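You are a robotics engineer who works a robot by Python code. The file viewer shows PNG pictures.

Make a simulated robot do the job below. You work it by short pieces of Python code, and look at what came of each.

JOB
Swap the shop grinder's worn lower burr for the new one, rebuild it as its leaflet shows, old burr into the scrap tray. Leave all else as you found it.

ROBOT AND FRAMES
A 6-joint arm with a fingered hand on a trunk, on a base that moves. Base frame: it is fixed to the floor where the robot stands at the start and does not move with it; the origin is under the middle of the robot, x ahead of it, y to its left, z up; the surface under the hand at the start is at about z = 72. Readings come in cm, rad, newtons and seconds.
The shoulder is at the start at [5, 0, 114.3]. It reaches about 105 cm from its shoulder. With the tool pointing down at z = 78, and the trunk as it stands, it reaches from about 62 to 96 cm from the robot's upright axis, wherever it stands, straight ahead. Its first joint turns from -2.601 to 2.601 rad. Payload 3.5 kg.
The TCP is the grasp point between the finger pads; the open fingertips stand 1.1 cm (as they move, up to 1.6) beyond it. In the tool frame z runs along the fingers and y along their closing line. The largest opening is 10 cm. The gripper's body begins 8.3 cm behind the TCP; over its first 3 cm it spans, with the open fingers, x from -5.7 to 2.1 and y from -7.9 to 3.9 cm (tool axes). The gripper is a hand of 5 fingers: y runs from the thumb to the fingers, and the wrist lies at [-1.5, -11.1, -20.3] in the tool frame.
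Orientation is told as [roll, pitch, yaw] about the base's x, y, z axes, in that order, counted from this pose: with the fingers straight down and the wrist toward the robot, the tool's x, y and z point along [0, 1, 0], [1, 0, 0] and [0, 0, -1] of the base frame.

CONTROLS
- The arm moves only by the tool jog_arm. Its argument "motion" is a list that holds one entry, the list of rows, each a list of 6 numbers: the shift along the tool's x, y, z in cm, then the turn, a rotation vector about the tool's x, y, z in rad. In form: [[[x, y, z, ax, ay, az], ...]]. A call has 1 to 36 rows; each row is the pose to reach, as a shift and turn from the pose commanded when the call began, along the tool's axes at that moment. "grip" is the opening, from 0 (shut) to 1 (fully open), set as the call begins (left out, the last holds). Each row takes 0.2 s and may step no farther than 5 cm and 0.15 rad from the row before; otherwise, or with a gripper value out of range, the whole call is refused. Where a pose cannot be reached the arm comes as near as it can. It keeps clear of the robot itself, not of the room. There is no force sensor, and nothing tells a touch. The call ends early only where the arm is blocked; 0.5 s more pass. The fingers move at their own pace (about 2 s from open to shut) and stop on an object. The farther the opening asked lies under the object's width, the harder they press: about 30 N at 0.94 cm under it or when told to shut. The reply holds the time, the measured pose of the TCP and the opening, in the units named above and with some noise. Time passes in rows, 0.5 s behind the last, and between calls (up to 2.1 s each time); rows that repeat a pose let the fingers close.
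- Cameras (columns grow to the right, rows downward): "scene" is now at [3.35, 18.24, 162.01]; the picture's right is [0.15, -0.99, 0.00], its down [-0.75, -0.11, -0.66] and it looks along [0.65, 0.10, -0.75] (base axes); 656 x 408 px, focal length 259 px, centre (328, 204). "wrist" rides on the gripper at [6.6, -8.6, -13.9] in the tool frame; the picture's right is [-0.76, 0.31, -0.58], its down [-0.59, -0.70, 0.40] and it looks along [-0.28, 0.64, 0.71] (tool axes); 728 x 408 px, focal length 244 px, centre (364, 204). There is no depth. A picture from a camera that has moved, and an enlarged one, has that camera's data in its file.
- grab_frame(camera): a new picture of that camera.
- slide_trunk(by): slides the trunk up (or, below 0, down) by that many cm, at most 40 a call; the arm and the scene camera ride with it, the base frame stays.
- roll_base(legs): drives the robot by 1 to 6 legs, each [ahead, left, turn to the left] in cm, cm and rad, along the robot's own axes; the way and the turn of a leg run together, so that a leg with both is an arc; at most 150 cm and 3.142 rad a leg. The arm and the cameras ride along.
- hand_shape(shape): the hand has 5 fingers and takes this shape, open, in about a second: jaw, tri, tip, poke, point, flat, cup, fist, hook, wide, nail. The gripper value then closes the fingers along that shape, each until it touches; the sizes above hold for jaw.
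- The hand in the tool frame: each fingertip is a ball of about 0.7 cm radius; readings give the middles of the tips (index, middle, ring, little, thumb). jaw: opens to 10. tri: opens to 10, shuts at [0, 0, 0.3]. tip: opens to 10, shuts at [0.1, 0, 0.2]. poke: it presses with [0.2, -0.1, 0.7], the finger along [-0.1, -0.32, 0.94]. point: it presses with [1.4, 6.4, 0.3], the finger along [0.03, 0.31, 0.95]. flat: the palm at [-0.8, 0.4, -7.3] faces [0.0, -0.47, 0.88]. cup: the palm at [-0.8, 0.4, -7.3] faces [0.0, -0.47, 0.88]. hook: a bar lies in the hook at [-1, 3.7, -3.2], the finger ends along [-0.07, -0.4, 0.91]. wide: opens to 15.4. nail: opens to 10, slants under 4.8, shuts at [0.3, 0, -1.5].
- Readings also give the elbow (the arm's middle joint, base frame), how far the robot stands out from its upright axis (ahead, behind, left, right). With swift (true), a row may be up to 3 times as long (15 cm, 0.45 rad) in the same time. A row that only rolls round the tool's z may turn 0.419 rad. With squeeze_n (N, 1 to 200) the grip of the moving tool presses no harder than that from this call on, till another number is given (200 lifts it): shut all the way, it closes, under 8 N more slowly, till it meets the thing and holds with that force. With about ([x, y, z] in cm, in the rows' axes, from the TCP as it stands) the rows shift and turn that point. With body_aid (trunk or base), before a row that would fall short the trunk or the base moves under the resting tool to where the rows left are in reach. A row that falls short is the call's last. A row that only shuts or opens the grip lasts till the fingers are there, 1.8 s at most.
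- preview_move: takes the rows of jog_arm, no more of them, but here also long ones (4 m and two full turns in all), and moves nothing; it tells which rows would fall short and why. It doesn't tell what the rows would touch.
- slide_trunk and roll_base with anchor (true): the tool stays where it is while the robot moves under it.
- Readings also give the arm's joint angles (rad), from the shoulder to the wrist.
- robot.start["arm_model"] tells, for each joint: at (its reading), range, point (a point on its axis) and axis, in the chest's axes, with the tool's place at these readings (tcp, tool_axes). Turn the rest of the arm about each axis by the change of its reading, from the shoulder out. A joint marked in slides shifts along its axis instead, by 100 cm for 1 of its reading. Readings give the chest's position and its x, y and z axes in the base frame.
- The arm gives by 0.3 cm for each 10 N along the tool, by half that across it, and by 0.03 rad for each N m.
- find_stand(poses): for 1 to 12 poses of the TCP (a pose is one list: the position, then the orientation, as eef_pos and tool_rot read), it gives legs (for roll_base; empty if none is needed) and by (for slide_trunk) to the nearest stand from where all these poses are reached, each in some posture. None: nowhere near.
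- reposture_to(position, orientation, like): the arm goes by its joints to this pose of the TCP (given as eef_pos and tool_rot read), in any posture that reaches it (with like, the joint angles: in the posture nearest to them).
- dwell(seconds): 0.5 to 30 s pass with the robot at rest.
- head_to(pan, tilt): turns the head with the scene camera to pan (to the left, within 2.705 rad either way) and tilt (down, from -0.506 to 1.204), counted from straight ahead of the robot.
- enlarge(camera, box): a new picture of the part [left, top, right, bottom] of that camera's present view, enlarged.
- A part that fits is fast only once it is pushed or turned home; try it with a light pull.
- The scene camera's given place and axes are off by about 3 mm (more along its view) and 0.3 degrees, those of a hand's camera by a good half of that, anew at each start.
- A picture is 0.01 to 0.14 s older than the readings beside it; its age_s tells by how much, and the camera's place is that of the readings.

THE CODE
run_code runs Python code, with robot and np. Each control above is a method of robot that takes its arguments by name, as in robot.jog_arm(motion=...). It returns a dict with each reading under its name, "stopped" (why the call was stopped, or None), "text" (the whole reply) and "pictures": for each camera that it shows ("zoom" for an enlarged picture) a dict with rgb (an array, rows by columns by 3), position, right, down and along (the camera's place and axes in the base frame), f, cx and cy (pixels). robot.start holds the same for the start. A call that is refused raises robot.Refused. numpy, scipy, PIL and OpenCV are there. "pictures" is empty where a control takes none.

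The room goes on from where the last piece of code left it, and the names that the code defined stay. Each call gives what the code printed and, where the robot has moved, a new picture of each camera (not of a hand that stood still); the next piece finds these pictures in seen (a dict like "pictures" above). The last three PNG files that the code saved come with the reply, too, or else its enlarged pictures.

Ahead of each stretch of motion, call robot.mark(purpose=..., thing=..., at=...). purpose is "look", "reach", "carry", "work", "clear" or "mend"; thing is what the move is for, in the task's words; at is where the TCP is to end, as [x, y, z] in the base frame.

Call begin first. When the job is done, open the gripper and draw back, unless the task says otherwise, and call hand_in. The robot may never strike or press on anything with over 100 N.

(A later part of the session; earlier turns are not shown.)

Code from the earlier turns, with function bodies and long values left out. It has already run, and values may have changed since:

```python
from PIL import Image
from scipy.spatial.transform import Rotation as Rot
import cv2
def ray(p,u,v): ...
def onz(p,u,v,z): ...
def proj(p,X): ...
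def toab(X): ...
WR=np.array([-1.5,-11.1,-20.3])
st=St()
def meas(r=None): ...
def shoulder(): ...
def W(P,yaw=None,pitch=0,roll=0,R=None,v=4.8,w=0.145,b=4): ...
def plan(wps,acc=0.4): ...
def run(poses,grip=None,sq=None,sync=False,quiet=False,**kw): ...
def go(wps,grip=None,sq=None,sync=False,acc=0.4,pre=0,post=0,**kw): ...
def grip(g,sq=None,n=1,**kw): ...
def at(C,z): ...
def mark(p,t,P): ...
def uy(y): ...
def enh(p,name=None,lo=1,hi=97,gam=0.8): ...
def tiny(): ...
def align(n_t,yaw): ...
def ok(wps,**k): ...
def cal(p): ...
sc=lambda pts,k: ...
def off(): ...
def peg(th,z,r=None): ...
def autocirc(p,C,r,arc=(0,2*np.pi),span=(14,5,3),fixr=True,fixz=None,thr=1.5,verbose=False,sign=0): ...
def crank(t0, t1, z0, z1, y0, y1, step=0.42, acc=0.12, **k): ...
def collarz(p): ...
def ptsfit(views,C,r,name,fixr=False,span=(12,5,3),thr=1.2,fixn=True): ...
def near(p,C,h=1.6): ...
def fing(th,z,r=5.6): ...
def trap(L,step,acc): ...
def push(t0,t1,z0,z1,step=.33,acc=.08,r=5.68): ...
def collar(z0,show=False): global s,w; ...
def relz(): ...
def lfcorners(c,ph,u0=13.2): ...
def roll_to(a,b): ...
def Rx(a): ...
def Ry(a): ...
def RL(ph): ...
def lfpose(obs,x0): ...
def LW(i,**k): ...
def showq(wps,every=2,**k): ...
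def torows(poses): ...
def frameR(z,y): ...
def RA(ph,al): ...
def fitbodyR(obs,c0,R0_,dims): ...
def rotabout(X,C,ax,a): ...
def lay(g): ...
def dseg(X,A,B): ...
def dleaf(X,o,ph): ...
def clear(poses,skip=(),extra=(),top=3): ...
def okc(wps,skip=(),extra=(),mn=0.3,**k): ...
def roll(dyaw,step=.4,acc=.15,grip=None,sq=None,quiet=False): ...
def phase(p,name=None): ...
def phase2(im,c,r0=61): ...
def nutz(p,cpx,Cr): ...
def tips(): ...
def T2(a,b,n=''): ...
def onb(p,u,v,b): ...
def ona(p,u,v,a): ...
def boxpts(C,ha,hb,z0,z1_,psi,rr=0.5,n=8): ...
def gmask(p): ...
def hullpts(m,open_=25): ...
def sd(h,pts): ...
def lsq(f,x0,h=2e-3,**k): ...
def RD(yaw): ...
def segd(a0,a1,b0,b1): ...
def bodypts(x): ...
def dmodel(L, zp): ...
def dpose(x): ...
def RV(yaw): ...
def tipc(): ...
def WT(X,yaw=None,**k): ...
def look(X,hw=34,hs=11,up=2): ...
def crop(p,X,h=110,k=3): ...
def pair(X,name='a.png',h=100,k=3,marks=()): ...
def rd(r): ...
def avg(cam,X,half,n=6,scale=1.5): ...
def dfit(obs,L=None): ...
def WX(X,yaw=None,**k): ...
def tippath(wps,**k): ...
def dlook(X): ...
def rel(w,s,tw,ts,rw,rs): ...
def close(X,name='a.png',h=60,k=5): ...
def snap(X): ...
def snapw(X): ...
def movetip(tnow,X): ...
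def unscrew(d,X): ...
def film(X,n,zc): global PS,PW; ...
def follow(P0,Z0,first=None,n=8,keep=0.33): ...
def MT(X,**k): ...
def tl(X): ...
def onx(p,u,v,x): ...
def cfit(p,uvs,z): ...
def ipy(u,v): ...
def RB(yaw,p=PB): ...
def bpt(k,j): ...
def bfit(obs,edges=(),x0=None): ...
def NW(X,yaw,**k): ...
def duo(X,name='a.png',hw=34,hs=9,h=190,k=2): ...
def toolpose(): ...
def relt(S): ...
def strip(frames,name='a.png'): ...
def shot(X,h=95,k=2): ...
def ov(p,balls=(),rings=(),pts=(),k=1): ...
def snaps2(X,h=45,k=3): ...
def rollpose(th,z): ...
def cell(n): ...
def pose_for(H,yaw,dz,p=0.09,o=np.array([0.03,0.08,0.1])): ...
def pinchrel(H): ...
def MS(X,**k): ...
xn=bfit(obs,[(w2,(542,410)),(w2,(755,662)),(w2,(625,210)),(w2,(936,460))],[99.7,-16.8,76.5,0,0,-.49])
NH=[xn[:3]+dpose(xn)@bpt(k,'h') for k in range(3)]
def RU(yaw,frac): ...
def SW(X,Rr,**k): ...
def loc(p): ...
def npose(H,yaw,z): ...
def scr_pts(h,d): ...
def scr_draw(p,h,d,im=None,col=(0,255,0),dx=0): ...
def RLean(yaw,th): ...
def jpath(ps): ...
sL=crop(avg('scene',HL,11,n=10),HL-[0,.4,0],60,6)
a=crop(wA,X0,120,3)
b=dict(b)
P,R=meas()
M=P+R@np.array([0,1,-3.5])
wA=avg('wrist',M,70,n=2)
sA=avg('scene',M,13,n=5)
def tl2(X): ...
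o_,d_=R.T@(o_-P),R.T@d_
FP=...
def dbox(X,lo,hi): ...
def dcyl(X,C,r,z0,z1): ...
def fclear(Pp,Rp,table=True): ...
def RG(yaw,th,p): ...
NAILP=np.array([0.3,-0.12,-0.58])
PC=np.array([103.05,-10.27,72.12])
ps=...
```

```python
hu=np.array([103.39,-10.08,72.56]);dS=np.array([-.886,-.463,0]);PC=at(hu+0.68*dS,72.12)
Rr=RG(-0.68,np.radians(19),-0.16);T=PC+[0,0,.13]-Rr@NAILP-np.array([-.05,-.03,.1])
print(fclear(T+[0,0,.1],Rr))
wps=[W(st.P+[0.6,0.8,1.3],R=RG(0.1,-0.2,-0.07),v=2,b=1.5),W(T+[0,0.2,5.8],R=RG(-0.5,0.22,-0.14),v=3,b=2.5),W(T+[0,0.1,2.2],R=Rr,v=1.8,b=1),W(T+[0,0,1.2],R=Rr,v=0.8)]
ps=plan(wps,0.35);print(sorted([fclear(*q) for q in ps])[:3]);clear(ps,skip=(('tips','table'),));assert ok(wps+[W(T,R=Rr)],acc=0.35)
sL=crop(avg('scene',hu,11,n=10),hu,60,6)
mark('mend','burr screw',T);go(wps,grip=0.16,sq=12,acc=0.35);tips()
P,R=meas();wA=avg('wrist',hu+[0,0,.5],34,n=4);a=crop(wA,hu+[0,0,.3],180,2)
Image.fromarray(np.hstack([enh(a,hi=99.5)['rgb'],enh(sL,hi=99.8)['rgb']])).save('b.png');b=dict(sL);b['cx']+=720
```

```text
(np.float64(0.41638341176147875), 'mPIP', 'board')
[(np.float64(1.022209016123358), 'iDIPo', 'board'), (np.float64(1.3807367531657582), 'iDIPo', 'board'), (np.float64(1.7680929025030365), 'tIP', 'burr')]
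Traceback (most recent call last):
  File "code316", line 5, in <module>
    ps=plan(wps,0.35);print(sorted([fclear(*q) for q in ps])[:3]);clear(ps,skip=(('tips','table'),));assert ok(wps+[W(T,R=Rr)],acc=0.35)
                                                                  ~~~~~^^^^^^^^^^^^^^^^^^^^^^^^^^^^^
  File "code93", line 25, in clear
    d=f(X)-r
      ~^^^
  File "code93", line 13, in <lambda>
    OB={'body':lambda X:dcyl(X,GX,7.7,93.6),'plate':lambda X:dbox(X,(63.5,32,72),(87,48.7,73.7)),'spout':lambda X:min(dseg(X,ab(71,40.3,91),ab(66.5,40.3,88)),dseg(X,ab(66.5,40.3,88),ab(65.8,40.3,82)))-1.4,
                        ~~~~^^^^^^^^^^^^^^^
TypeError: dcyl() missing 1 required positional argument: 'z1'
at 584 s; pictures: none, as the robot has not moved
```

```python
src=cell(93);print(src[:1200])
import ast
dbox2,dcyl2=dbox,dcyl
for nd in ast.parse(src).body:
    if isinstance(nd,ast.FunctionDef) and nd.name in('dbox','dcyl'): exec(ast.get_source_segment(src,nd),globals())
def fclear(Pp,Rp,table=True):
    out=[]
    for n,v,r in FP:
        X=Pp+Rp@np.array(v)
        out+=[(dbox2(X,(93,-26,60),(122,-12.7,74.8))-r,n,'board'),(dcyl2(X,xn[:3],3.75,75.56,76.36)-r,n,'burr'),(dbox2(X,(101.8,-20.5,60),(102.7,-13.3,75.56))-r,n,'rail')]
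        out+=[(dcyl2(X,h,.5,76,77.1)-r,n,'screw') for h in NH[:2]]
        if table: out.append((X[2]-72.12-r,n,'table'))
    return sorted(out)[0]
print(fclear(T+[0,0,.1],Rr))
ps=plan(wps,0.35);clear(ps,skip=(('tips','table'),));assert ok(wps+[W(T,R=Rr)],acc=0.35)
sL=crop(avg('scene',hu,11,n=10),hu,60,6)
mark('mend','burr screw',T);go(wps,grip=0.16,sq=12,acc=0.35);tips()
P,R=meas();wA=avg('wrist',hu+[0,0,.5],34,n=4);a=crop(wA,hu+[0,0,.3],180,2)
Image.fromarray(np.hstack([enh(a,hi=99.5)['rgb'],enh(sL,hi=99.8)['rgb']])).save('b.png');b=dict(sL);b['cx']+=720
```

```text
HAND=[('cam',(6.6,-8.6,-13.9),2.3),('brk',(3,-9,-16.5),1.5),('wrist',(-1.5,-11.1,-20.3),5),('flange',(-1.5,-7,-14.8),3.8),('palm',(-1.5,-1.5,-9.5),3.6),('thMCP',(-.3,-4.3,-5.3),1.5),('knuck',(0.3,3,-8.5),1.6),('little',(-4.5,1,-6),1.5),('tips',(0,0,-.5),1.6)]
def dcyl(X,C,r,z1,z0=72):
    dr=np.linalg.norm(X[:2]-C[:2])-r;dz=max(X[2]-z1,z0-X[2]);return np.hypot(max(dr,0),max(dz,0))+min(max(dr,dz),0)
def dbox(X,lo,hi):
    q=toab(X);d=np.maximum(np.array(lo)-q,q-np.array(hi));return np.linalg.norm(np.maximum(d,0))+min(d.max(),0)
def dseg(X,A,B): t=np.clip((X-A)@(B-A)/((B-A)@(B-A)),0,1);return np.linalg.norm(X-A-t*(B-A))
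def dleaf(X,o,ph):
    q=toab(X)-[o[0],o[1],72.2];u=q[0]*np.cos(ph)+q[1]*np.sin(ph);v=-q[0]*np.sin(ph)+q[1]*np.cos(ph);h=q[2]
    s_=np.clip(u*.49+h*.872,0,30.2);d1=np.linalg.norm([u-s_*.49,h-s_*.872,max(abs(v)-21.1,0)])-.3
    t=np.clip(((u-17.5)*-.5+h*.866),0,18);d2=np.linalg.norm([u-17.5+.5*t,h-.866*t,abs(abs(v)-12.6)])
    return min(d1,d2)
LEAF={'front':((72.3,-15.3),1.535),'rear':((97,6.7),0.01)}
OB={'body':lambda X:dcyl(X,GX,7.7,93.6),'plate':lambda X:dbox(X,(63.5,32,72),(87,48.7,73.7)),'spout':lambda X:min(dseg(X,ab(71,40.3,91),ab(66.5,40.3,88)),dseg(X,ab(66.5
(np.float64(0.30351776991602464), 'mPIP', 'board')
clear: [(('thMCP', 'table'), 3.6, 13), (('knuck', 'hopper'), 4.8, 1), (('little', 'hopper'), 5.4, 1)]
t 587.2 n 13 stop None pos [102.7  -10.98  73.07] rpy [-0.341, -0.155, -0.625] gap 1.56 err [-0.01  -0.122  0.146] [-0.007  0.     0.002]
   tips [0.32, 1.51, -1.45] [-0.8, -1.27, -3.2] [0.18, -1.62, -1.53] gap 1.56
at 587 s; pictures: scene, wrist, b.png
```

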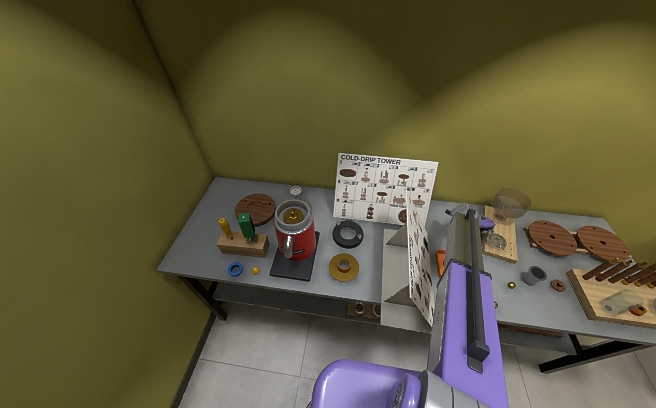

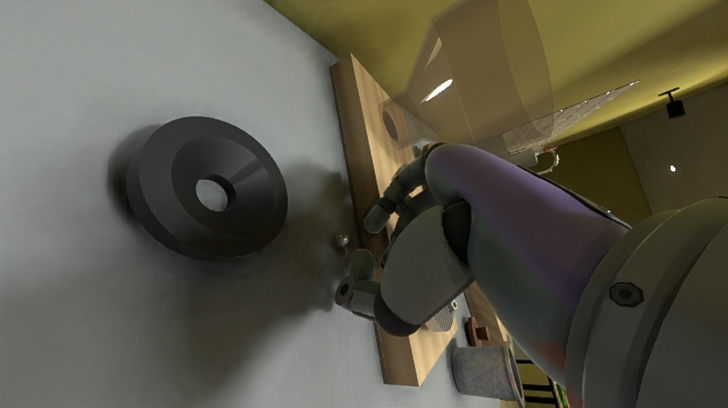

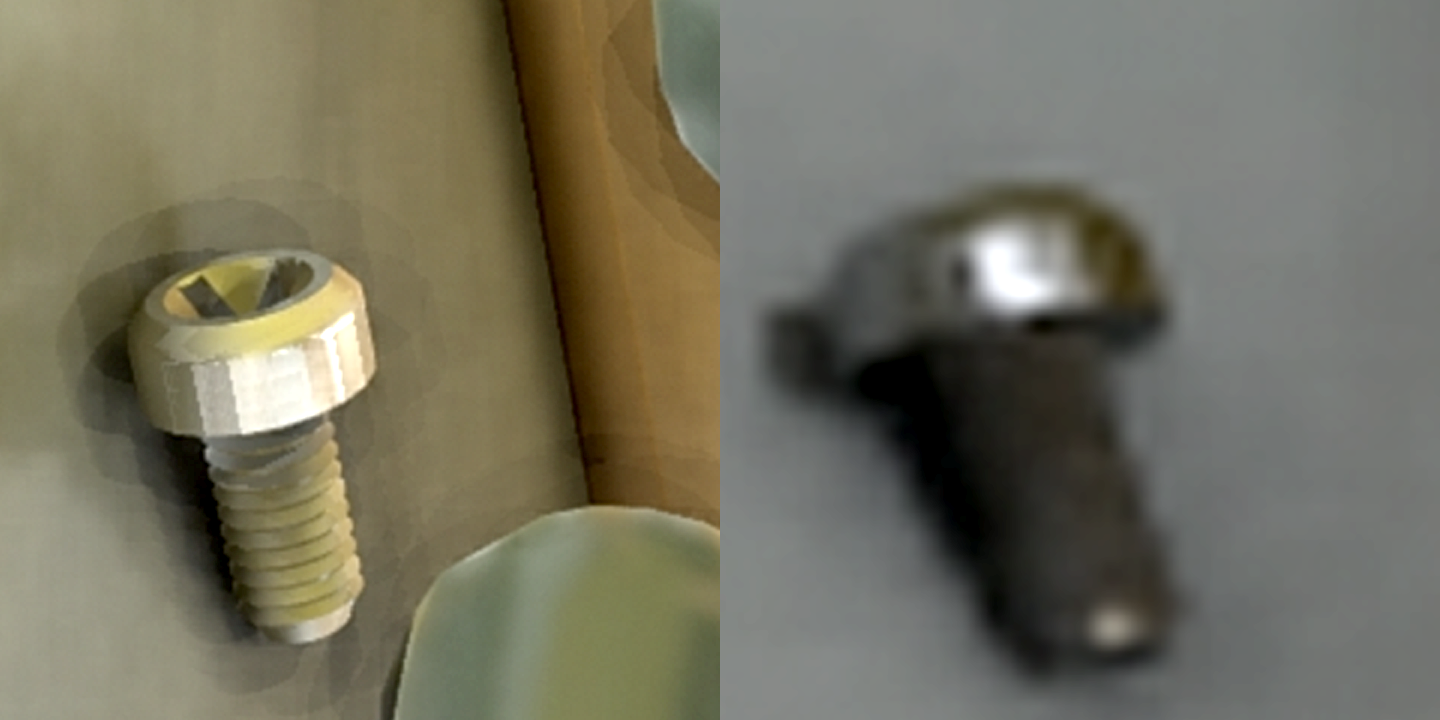

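```python
hu=T2((a,257,380),(b,1005,338),'head underside');tp=T2((a,303,620),(b,1088,640),'tip');dv=tp-hu;print(dv,np.linalg.norm(dv),np.arctan2(dv[1],dv[0]))
PC=at(hu+0.66*dv/np.linalg.norm(dv),hu[2]-0.44);mv=PC+[0,0,.13]-(P+R@NAILP);print('move',mv);tiny()
```

```text
head underside [103.38  -9.84  72.55] ab [ 97.01 -37.08  72.55] [0.01 0.01]
tip [102.51 -10.24  72.31] ab [ 96.06 -37.23  72.31] [0. 0.]
[-0.869 -0.397 -0.237] 0.9844484791007625 -2.7126354294245454
move [-0.026  0.374 -1.251]
at 587 s; pictures: t.png
```

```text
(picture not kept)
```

```python
T=st.P+np.array([-0.03,0.34,-1.5]);mark('mend','burr screw',T)
run([(T+[0,0,z],st.R) for z in (1.05,.55,.2,0)]);tips()
P,R=meas();print('nail-PC',P+R@NAILP-PC)
wA=avg('wrist',hu+[0,0,.3],34,n=3);enh(wA,'a.png',hi=99.5)
```

```text
t 588.4 n 4 stop None pos [102.59 -10.62  71.77] rpy [-0.34, -0.152, -0.628] gap 1.57 err [-0.09  -0.102  0.346] [-0.004  0.002 -0.001]
   tips [0.32, 1.51, -1.45] [-0.8, -1.27, -3.2] [0.11, -1.45, -1.55] gap 1.57
nail-PC [-0.082 -0.015  0.082]
at 588 s; pictures: scene, wrist, a.png
```

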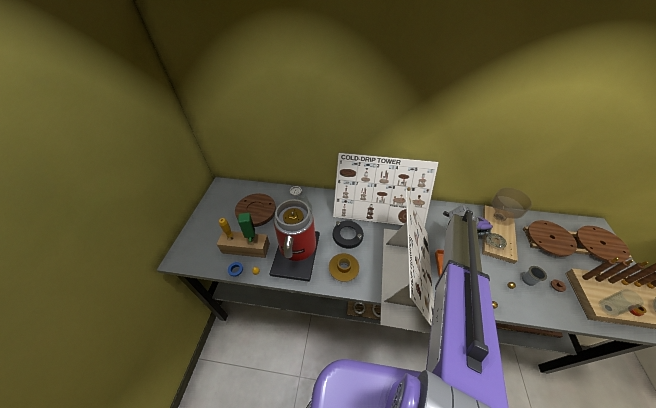

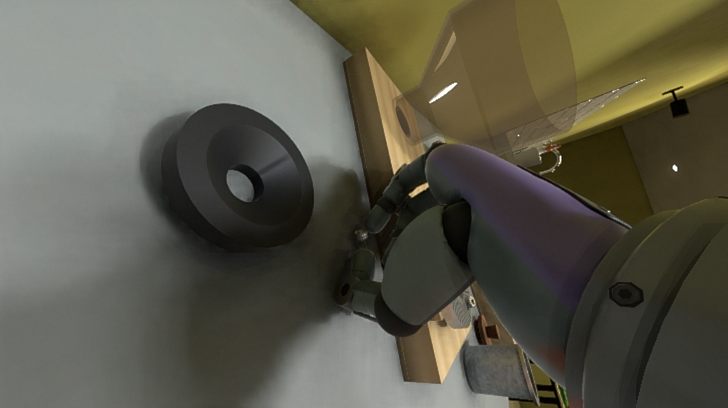

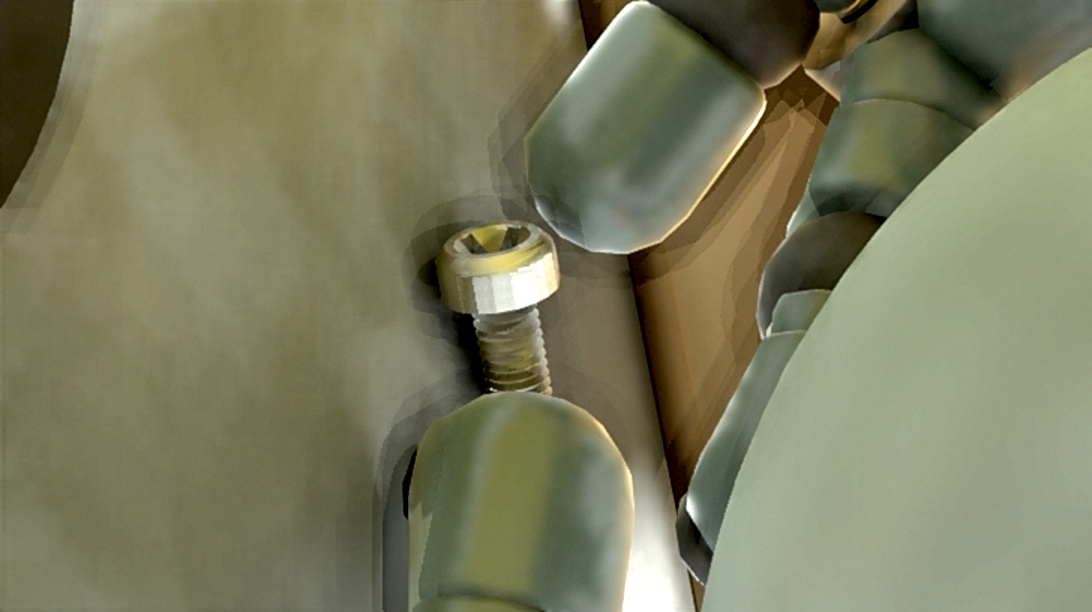

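```python
grip(0,5,n=1);tips()
wA=avg('wrist',hu+[0,0,.3],34,n=3);enh(wA,'a.png',hi=99.5)
```

```text
t 590.0 n 1 stop None pos [102.7  -10.55  71.58] rpy [-0.34, -0.152, -0.628] gap 0.0 err [ 0.02  -0.032  0.156] [-0.004  0.002 -0.001]
   tips [0.51, 0.43, -1.69] [-0.74, -1.55, -3.82] [0.22, -0.86, -1.64] gap 0.0
at 590 s; pictures: scene, wrist, a.png
```

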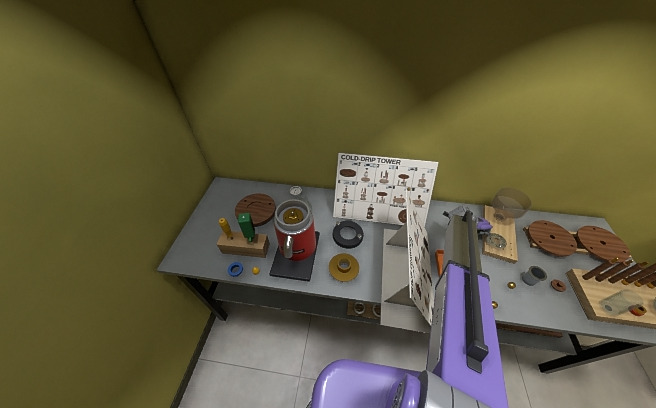

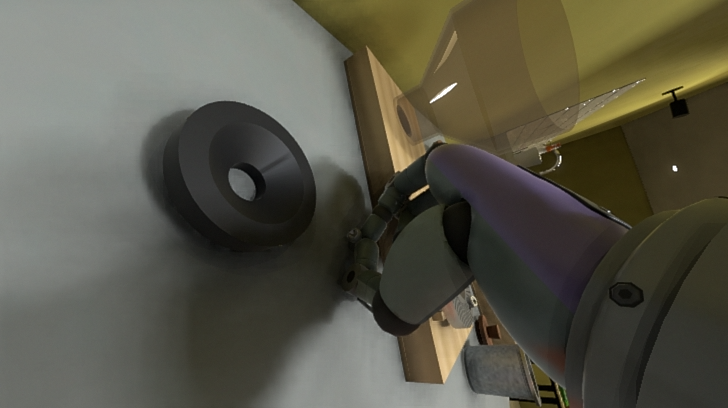

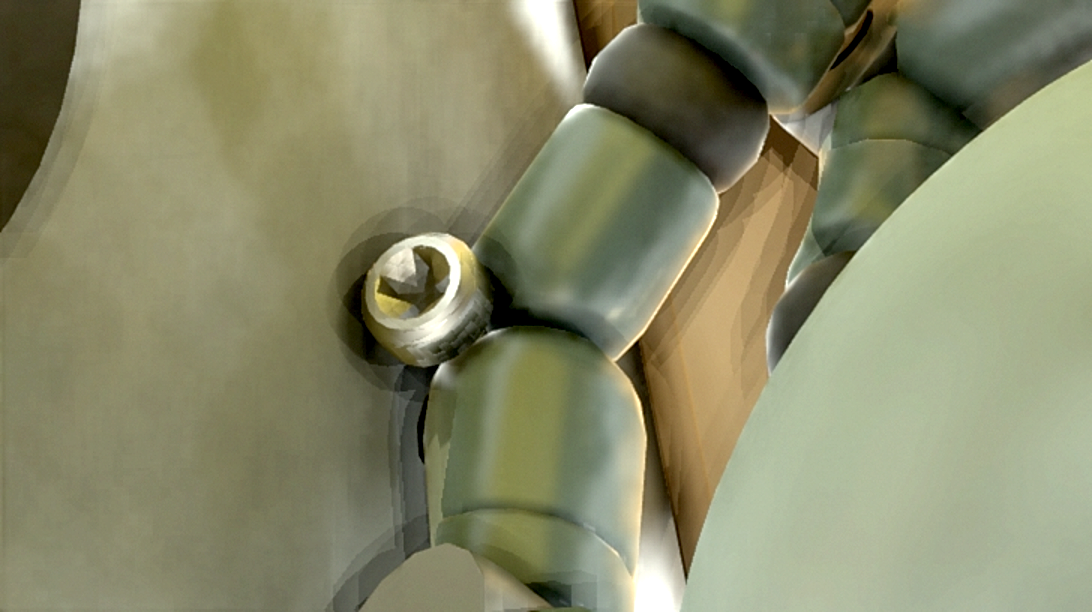

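```python
P0=st.P.copy();mark('carry','burr screw',P0+[0,0.5,2.4])
run([(P0+np.array(d),st.R) for d in ([0,0,.55],[0,.1,1.35],[0,.3,2.15])]);tips()
P,R=meas();M=P+R@np.array([.9,-.15,-1.0]);wA=avg('wrist',M,34,n=4);a=crop(wA,M,150,3);enh(a,'b.png',hi=99.5);enh(avg('wrist',M,70,n=2),'a.png',hi=99.5)
```

```text
t 591.0 n 3 stop None pos [102.68 -10.39  73.71] rpy [-0.34, -0.152, -0.628] gap 0.0 err [ 0.    -0.172  0.136] [-0.004  0.002 -0.001]
   tips [0.49, 0.31, -1.71] [-0.85, -1.53, -4.08] [0.27, -0.78, -1.48] gap 0.0
at 591 s; pictures: scene, wrist, b.png, a.png
```

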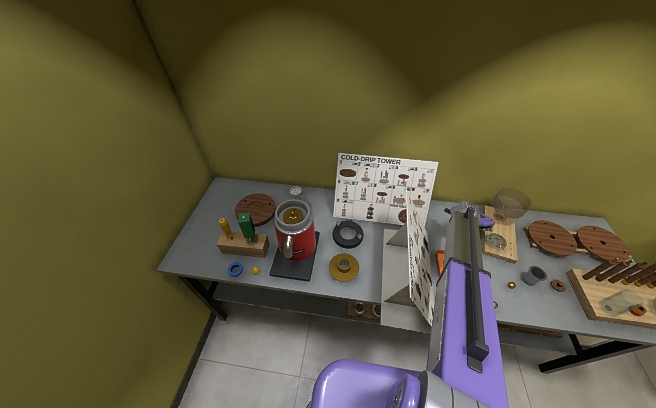

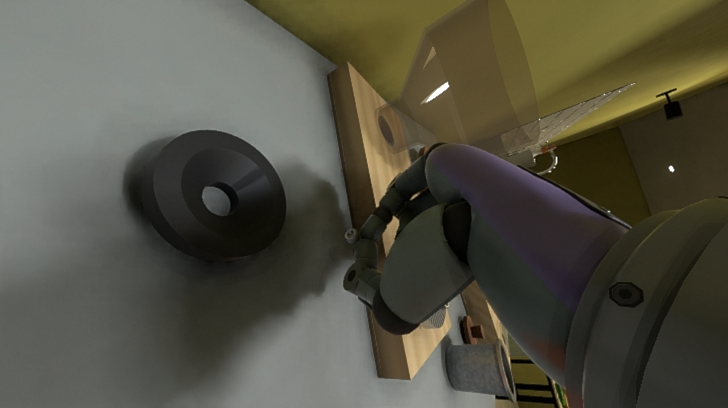

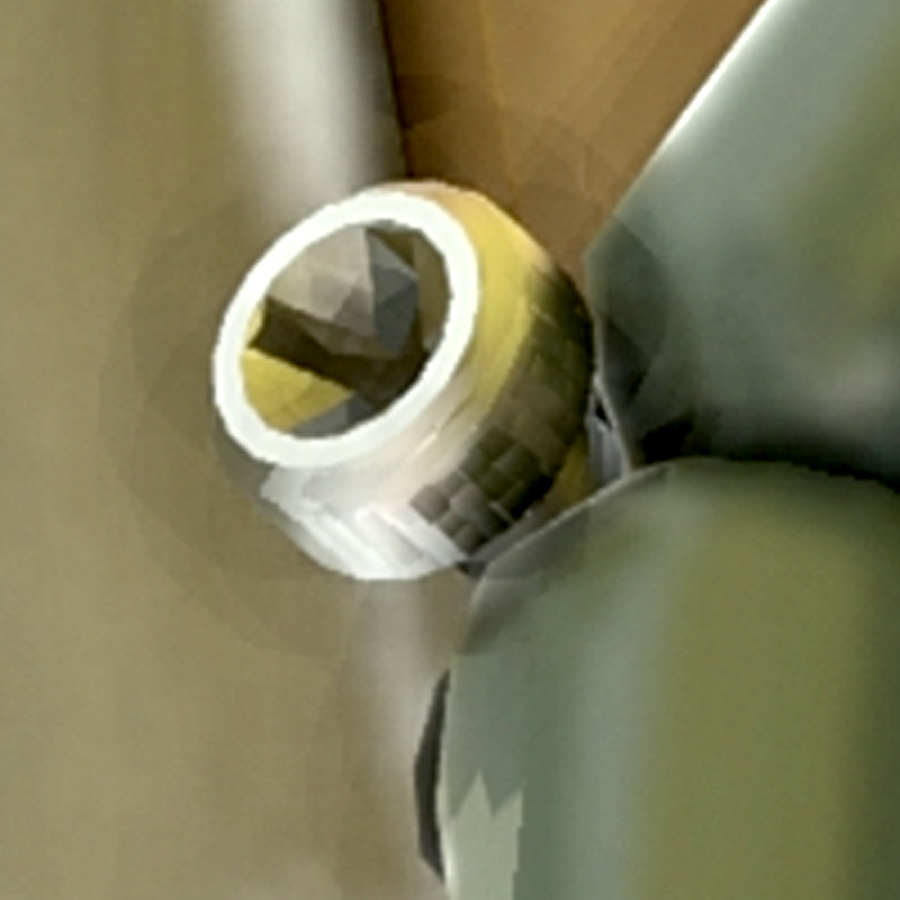

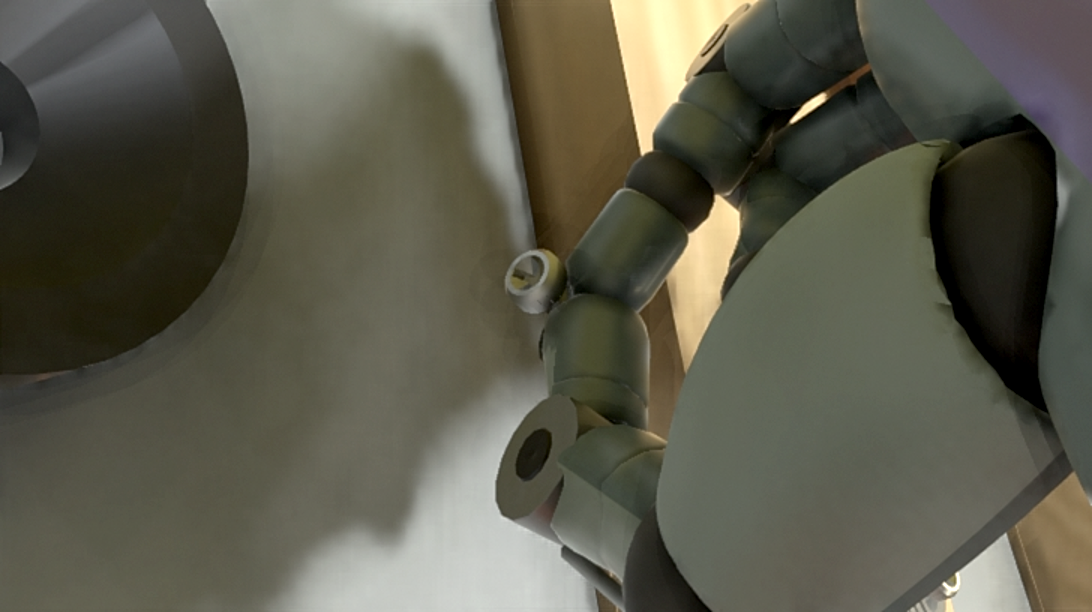

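```python
o_,d_=ray(a,347,328);o_,d_=R.T@(o_-P),R.T@d_;SD=np.array([-.88,.24,.485]);SD/=np.linalg.norm(SD);ims=[]
for s_ in (15.0,15.35,15.7):
    hh=o_+d_*s_;print(np.round(hh,2),'tip',np.round(hh+1.4*SD,2))
hh=o_+d_*15.45;Image.fromarray(scr_draw(a,P+R@hh,R@SD)).save('b.png');STIP=hh+1.4*SD
for ps in (0.1,-0.15,-0.4,-0.7,-1.6):
    row=[]
    for th in (-28,-34,-40):
        Rr=RG(ps,np.radians(th),0.1);Pp=at(NH[2],76.36+0.5)-Rr@STIP;c=fclear(Pp,Rr);row.append('%5.2f %-6s%-6s L%.1f tilt %.0f'%(c[0],c[1],c[2],np.linalg.norm(Pp+Rr@WR-shoulder()),np.degrees(np.arccos(-(Rr@SD)[2]))))
    print(ps,' | '.join(row))
```

```text
[ 1.74 -0.8  -2.14] tip [ 0.55 -0.48 -1.49]
[ 1.63 -0.62 -1.87] tip [ 0.44 -0.29 -1.21]
[ 1.52 -0.43 -1.59] tip [ 0.33 -0.11 -0.94]
0.1 -0.30 rPIP  screw  L81.3 tilt 34 | -0.49 rPIP  screw  L82.5 tilt 28 | -0.59 lPIP  burr   L83.8 tilt 23
-0.15 -0.44 rPIP  screw  L78.0 tilt 34 | -0.87 rPIP  screw  L78.9 tilt 28 | -0.91 rPIP  screw  L79.9 tilt 23
-0.4  0.00 mPIP  screw  L75.2 tilt 34 | -0.23 mPIP  screw  L75.7 tilt 28 | -0.79 lPIP  burr   L76.2 tilt 23
-0.7  0.29 rDIP  screw  L72.6 tilt 34 | -0.14 lPIP  burr   L72.5 tilt 28 | -0.66 lPIP  burr   L72.6 tilt 23
-1.6  0.12 mPIPo screw  L72.5 tilt 34 | -0.12 mPIPo screw  L71.4 tilt 28 | -0.35 mPIPo screw  L70.6 tilt 23
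at 591 s; pictures: b.png
```

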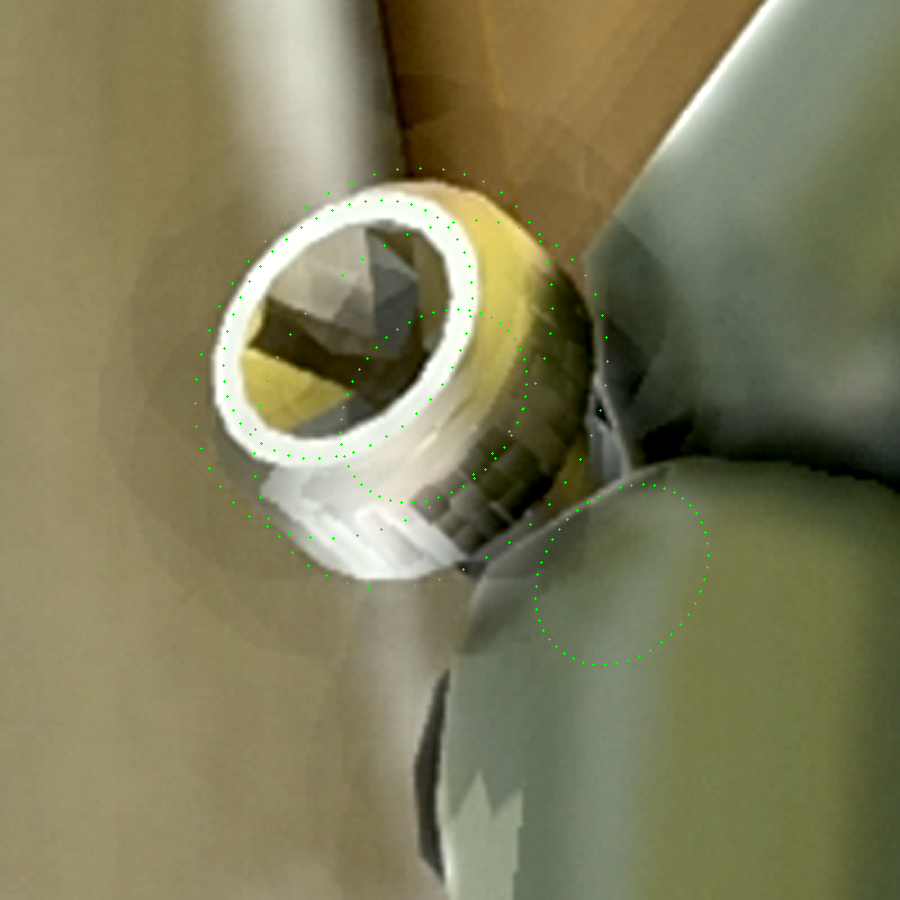

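```python
STIP=np.array([.28,-.05,-.8]);N2=NH[2]+[0,0,0.02]
Rr=RG(-0.62,np.radians(-31),0.02);t_=P+R@STIP
wps=[SW(t_+[-0.3,0.2,3.6],RG(-0.66,0.0,-0.1),v=2.4,b=2.0),SW(at(N2,77.9)+[.4,.4,0],Rr,v=3,b=1.0),SW(at(N2,77.15),Rr,v=1.0)]
ps=plan(wps,0.4);print(len(ps),sorted([fclear(*q) for q in ps])[:3]);clear(ps,skip=('table',));assert ok(wps,acc=0.4)
mark('carry','burr screw',wps[-1]['P']-[0,0,.4]);go(wps,acc=0.4);tips()
a,b=duo(at(N2,77.2),'b.png',hw=45,h=190,k=2)
```

```text
10 [(np.float64(0.6102296016142426), 'rDIP', 'screw'), (np.float64(0.9545674628789096), 'lPIP', 'screw'), (np.float64(1.2717785143865228), 'lPIP', 'screw')]
clear: [(('knuck', 'hopper'), 5.2, 4), (('arm', 'leafF'), 6.3, 1), (('cam', 'leafR'), 7.1, 1)]
t 593.4 n 10 stop None pos [ 99.84 -14.07  76.29] rpy [0.533, 0.017, -0.614] gap 0.0 err [-0.006 -0.068  0.071] [-0.007  0.005 -0.004]
   tips [0.49, 0.31, -1.71] [-0.76, -1.55, -4.59] [0.34, -0.57, -1.62] gap 0.0
at 593 s; pictures: scene, wrist, b.png
```

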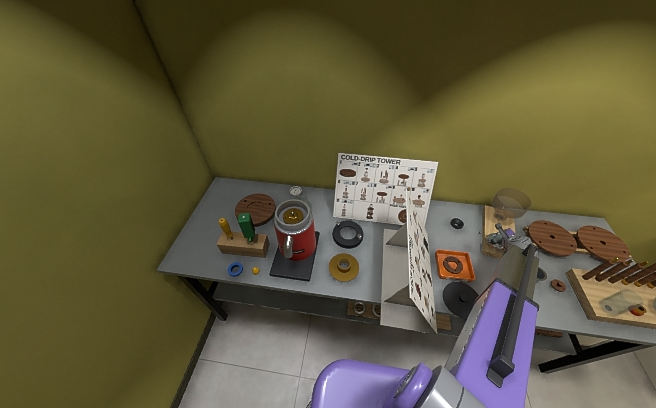

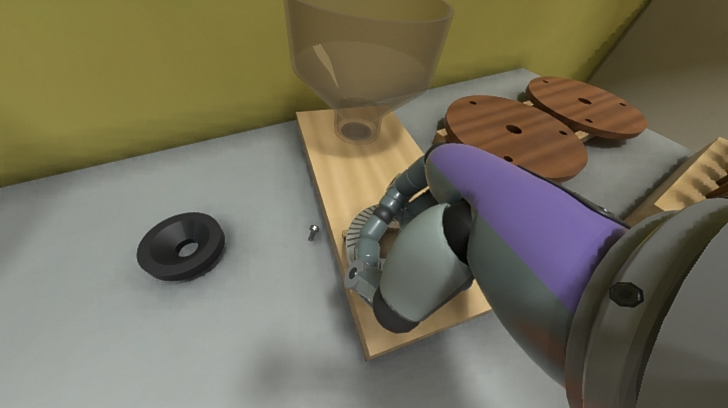

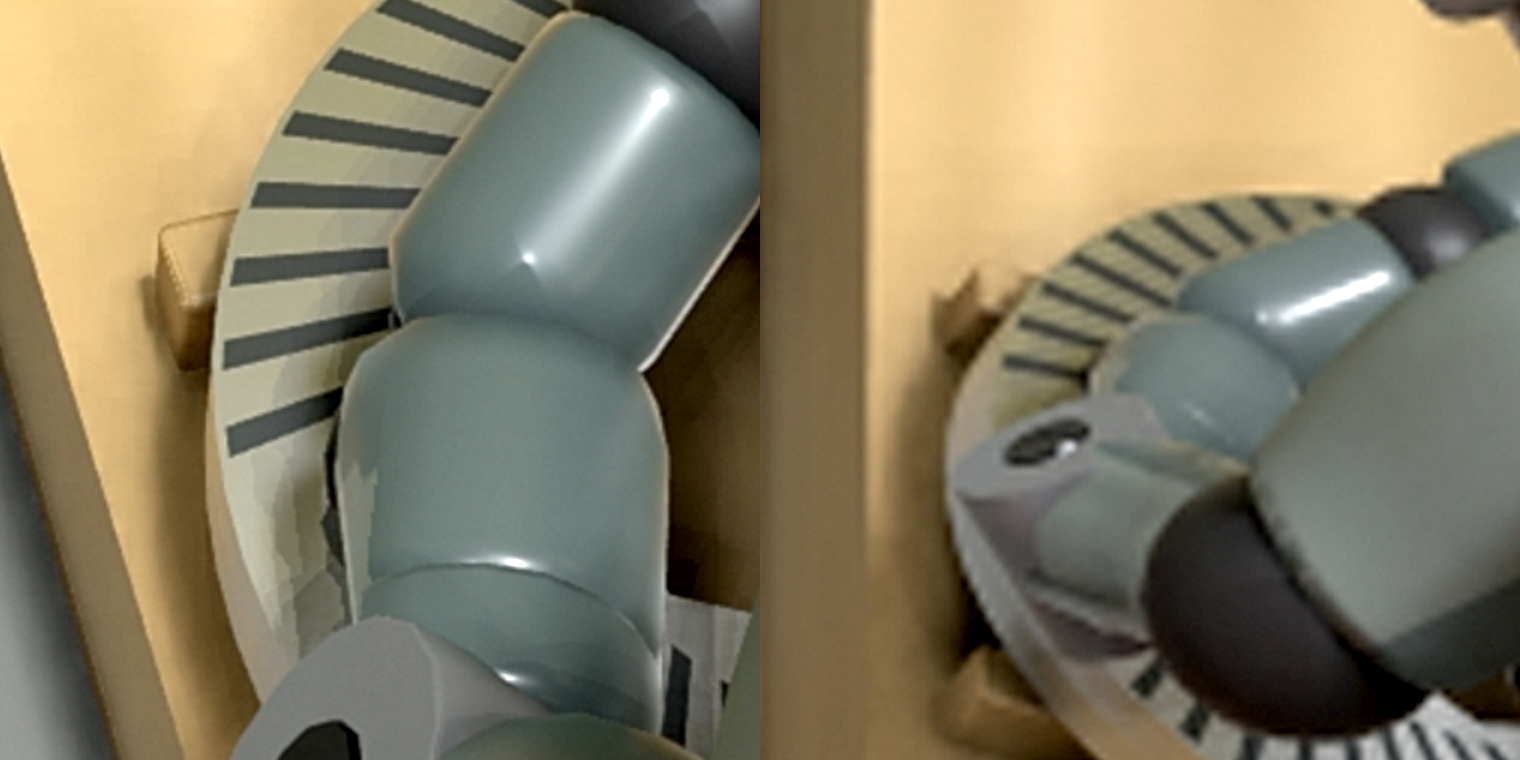

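```python
pw=cal(robot.grab_frame(camera='wrist')['pictures']['wrist']);X0=onz(pw,313,233,72.5);print(X0,toab(X0))
wA=avg('wrist',X0,34,n=4);sA=avg('scene',X0,11,n=10);a=crop(wA,X0,120,3);b=crop(sA,X0,60,6)
Image.fromarray(np.hstack([enh(a,hi=99.7)['rgb'],enh(b,hi=99.7)['rgb']])).save('b.png');b=dict(b);b['cx']+=720
enh(avg('scene',X0,28,n=3),'s.png',hi=99.5)
```

```text
[104.148 -11.501  72.5  ] [ 97.299 -38.883  72.5  ]
at 593 s; pictures: b.png, s.png
```

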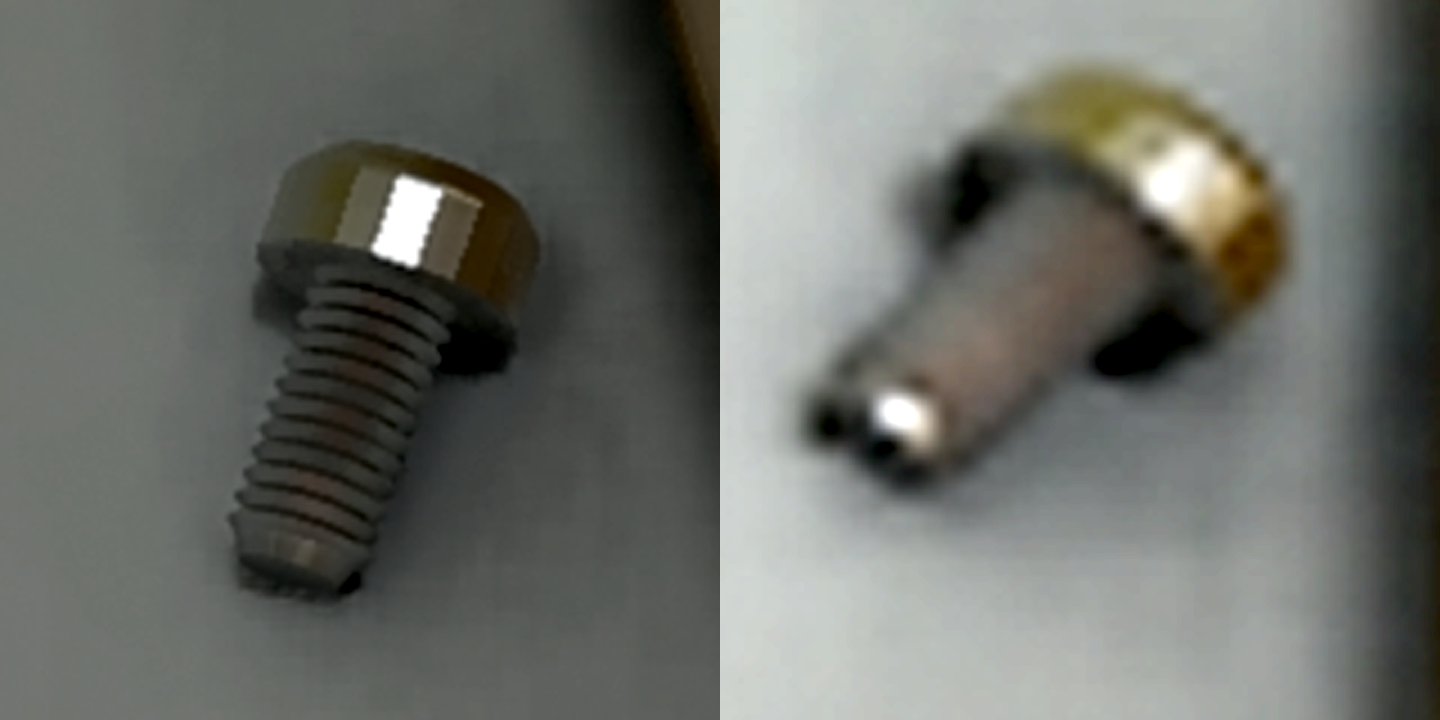

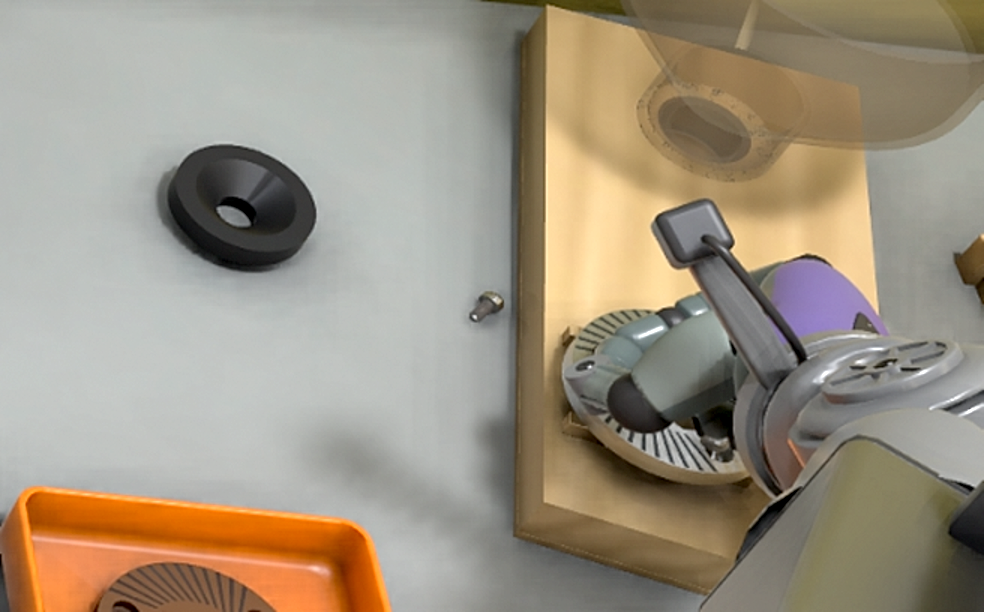

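```python
hu=onz(a,385,305,72.55);tp=onz(a,300,572,72.32);print(hu,tp,onz(b,1095,235,72.55),onz(b,885,440,72.32));dv=tp-hu;AZ=np.arctan2(dv[1],dv[0]);print(AZ)
PC=at(hu+0.3*uy(AZ),72.11)
for ps in (-0.1,-0.25,-0.4):
    print(ps,[ (th,np.round(fclear(PC+[0,0,.4*np.sin(np.radians(th))]-RG(ps,np.radians(th),0)@NAILP,RG(ps,np.radians(th),0))[0],2)) for th in (25,32,40)])
Rr=RG(-0.28,np.radians(36),0);T=PC+[0,0,.17]-Rr@NAILP-np.array([-.05,-.08,.1])
wps=[W(st.P+[0.5,0.5,1.8],R=RG(-0.55,-0.35,0),v=2,b=1.5),W(T+[0,0.4,6.0],R=RG(-0.33,0.42,0),v=3,b=2.5),W(T+[0,0.2,2.2],R=Rr,v=1.8,b=1),W(T+[0,0.1,1.3],R=Rr,v=0.8)]
ps=plan(wps,0.35);print(sorted([fclear(*q) for q in ps])[:3]);clear(ps,skip=(('tips','table'),));assert ok(wps+[W(T,R=Rr)],acc=0.35)
sL=dict(b);sL['cx']-=720
mark('mend','burr screw',T);go(wps,grip=0.22,sq=12,acc=0.35);tips()
P,R=meas();wA=avg('wrist',hu+[0,0,.5],34,n=4);a=crop(wA,hu+[0,0,.3],180,2)
Image.fromarray(np.hstack([enh(a,hi=99.5)['rgb'],enh(sL,hi=99.8)['rgb']])).save('b.png')
```

```text
[104.315 -11.608  72.55 ] [103.508 -11.183  72.32 ] [104.623 -11.491  72.55 ] [103.743 -11.021  72.32 ]
2.657514773152868
-0.1 [(25, np.float64(0.18)), (32, np.float64(0.52)), (40, np.float64(0.86))]
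-0.25 [(25, np.float64(-0.08)), (32, np.float64(0.18)), (40, np.float64(0.52))]
-0.4 [(25, np.float64(-0.18)), (32, np.float64(-0.07)), (40, np.float64(0.17))]
[(np.float64(0.911552109213223), 'rDIP', 'screw'), (np.float64(0.9984945316721809), 'iDIPo', 'board'), (np.float64(1.2216020009159558), 'iDIPo', 'board')]
clear: [(('knuck', 'hopper'), 3.2, 7), (('thMCP', 'table'), 4.0, 13), (('little', 'hopper'), 4.1, 10)]
t 596.5 n 13 stop None pos [104.17 -11.87  73.33] rpy [-0.631, -0.003, -0.283] gap 2.2 err [0.116 0.012 0.143] [-0.003 -0.002 -0.003]
   tips [0.3, 1.79, -1.41] [-0.92, -1.19, -3.22] [0.24, -1.92, -1.54] gap 2.2
at 597 s; pictures: scene, wrist, b.png
```

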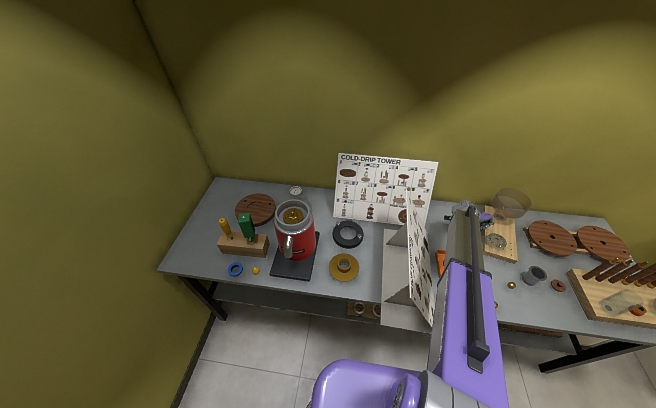

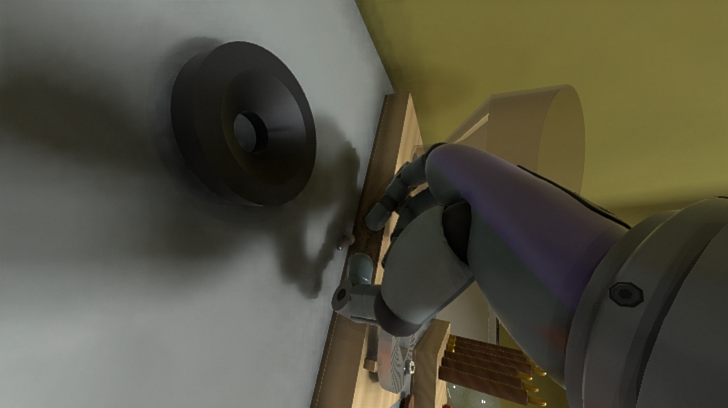

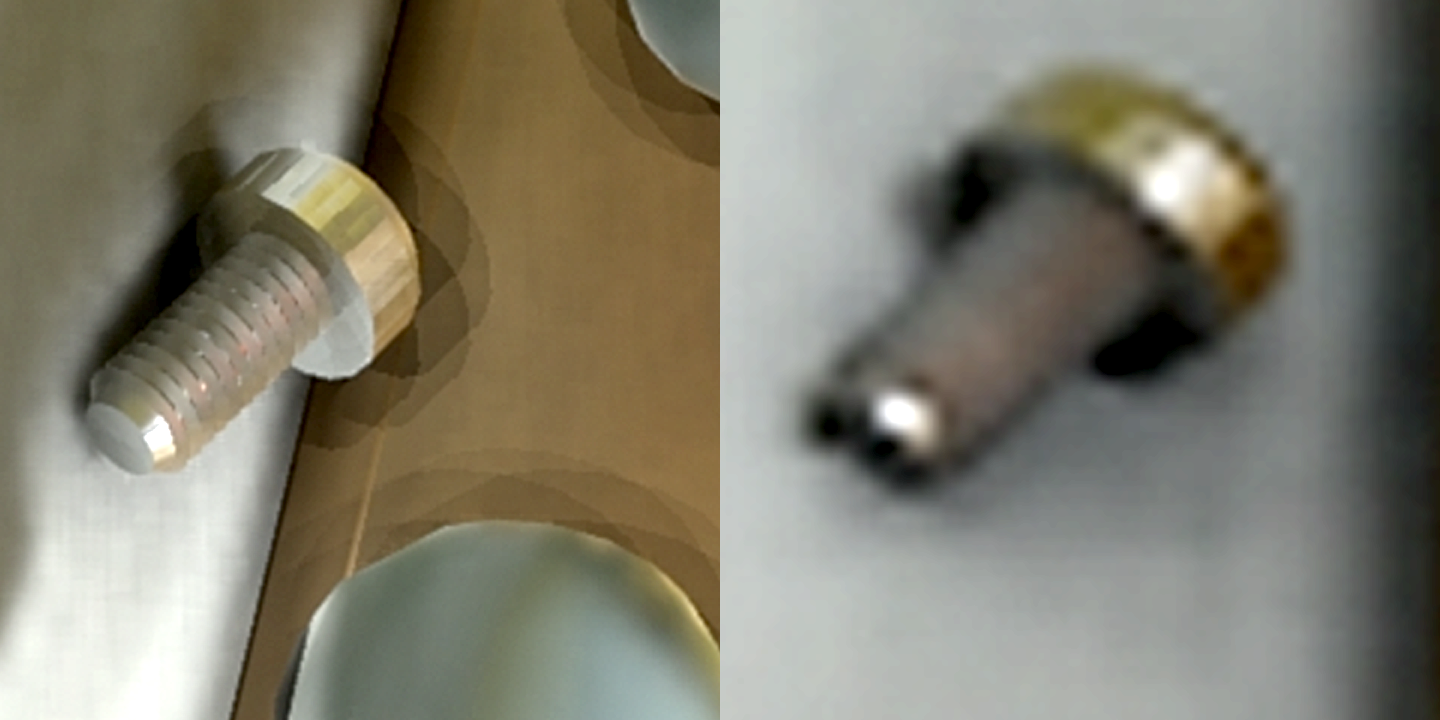

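```python
hu=T2((a,285,283),(b,1090,240),'head underside');tp=T2((a,121,438),(b,875,445),'tip');dv=tp-hu;print(dv,np.linalg.norm(dv),np.arctan2(dv[1],dv[0]))
PC=at(hu+0.3*dv/np.linalg.norm(dv),72.11)+[0,0.02,0];mv=PC+[0,0,.17]-(P+R@NAILP);print('move',mv)
assert np.linalg.norm(mv[:2])<0.45
T=st.P+mv+[0,0,-.08];mark('mend','burr screw',T)
run([(T+[0,0,z],st.R) for z in (.95,.5,.18,0)]);tips()
P,R=meas();print('nail-PC',P+R@NAILP-PC)
grip(0.075,2,n=1);tips()
wA=avg('wrist',hu+[0,0,.3],34,n=3);enh(wA,'a.png',hi=99.5)
```

```text
head underside [104.58 -11.47  72.53] ab [ 97.72 -38.97  72.53] [0.03 0.03]
tip [103.73 -11.    72.26] ab [ 97.03 -38.29  72.26] [0.02 0.02]
[-0.843  0.469 -0.266] 1.0007227373379646 2.6339274210467742
move [ 0.108 -0.038 -1.341]
t 597.6 n 4 stop None pos [104.22 -11.88  71.91] rpy [-0.631, -0.003, -0.283] gap 2.2 err [0.059 0.04  0.144] [-0.003 -0.002 -0.003]
   tips [0.3, 1.79, -1.41] [-0.92, -1.19, -3.22] [0.24, -1.92, -1.54] gap 2.2
nail-PC [-0.058  0.028  0.091]
t 599.0 n 1 stop None pos [104.22 -11.88  71.88] rpy [-0.631, -0.003, -0.283] gap 0.93 err [0.059 0.04  0.114] [-0.003 -0.002 -0.003]
   tips [0.41, 0.95, -1.59] [-0.89, -1.39, -3.56] [0.21, -1.26, -1.61] gap 0.93
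at 599 s; pictures: scene, wrist, a.png
```

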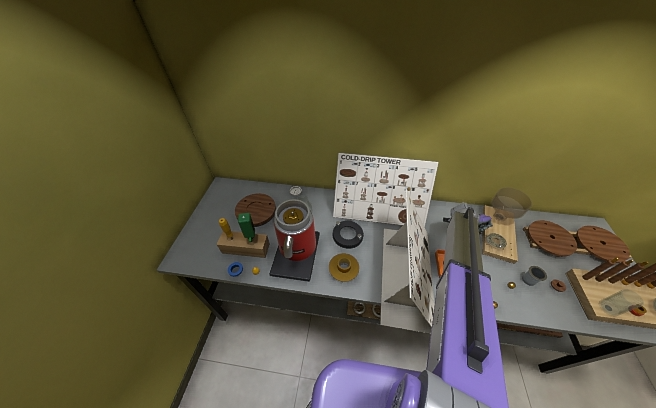

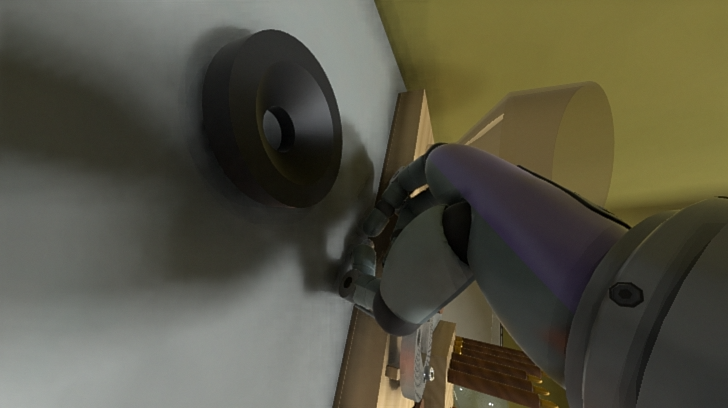

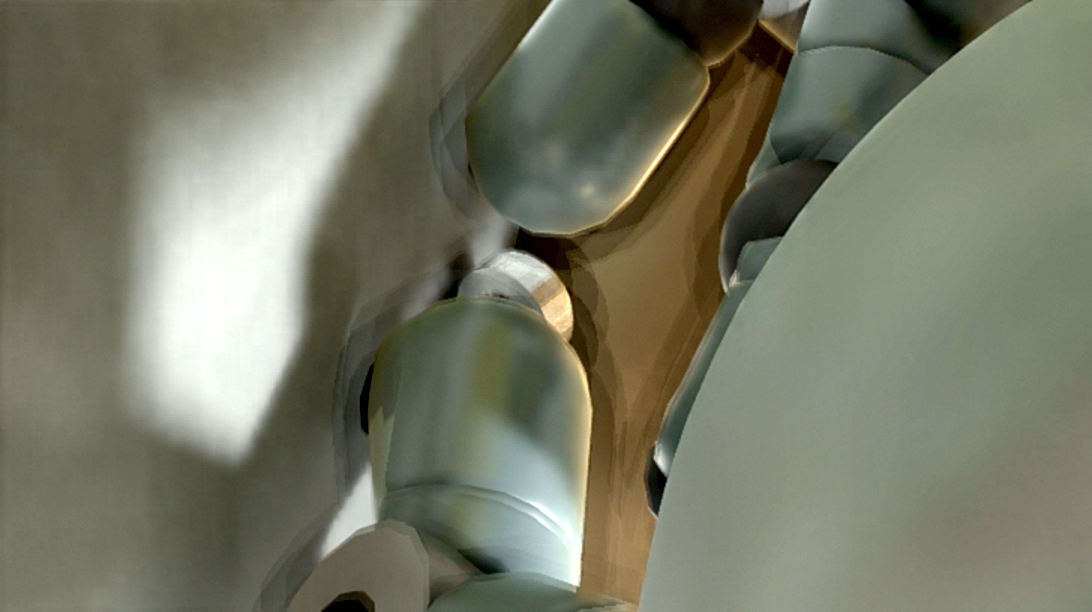

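```python
P,R=meas();ft=np.array(st.last['fingertips']);dS=dv/np.linalg.norm(dv)
a=crop(wA,hu,150,3);im=scr_draw(a,hu-0.4*dS,dS)
for f,sg in ((ft[0],-1),(ft[4],1)):
    for w_ in np.linspace(-.45,.45,7):
        u,v=proj(a,P+R@(f+np.array([w_,sg*.57,.95])));cv2.circle(im,(int(u),int(v)),3,(255,0,0),-1)
    u,v=proj(a,P+R@f);cv2.circle(im,(int(u),int(v)),3,(0,0,255),-1)
Image.fromarray(im).save('b.png');print(R.T@(hu-0.4*dS-P),R.T@(tp-P))
```

```text
[-0.118  0.608 -0.846] [ 0.342 -0.709 -0.726]
at 599 s; pictures: b.png
```

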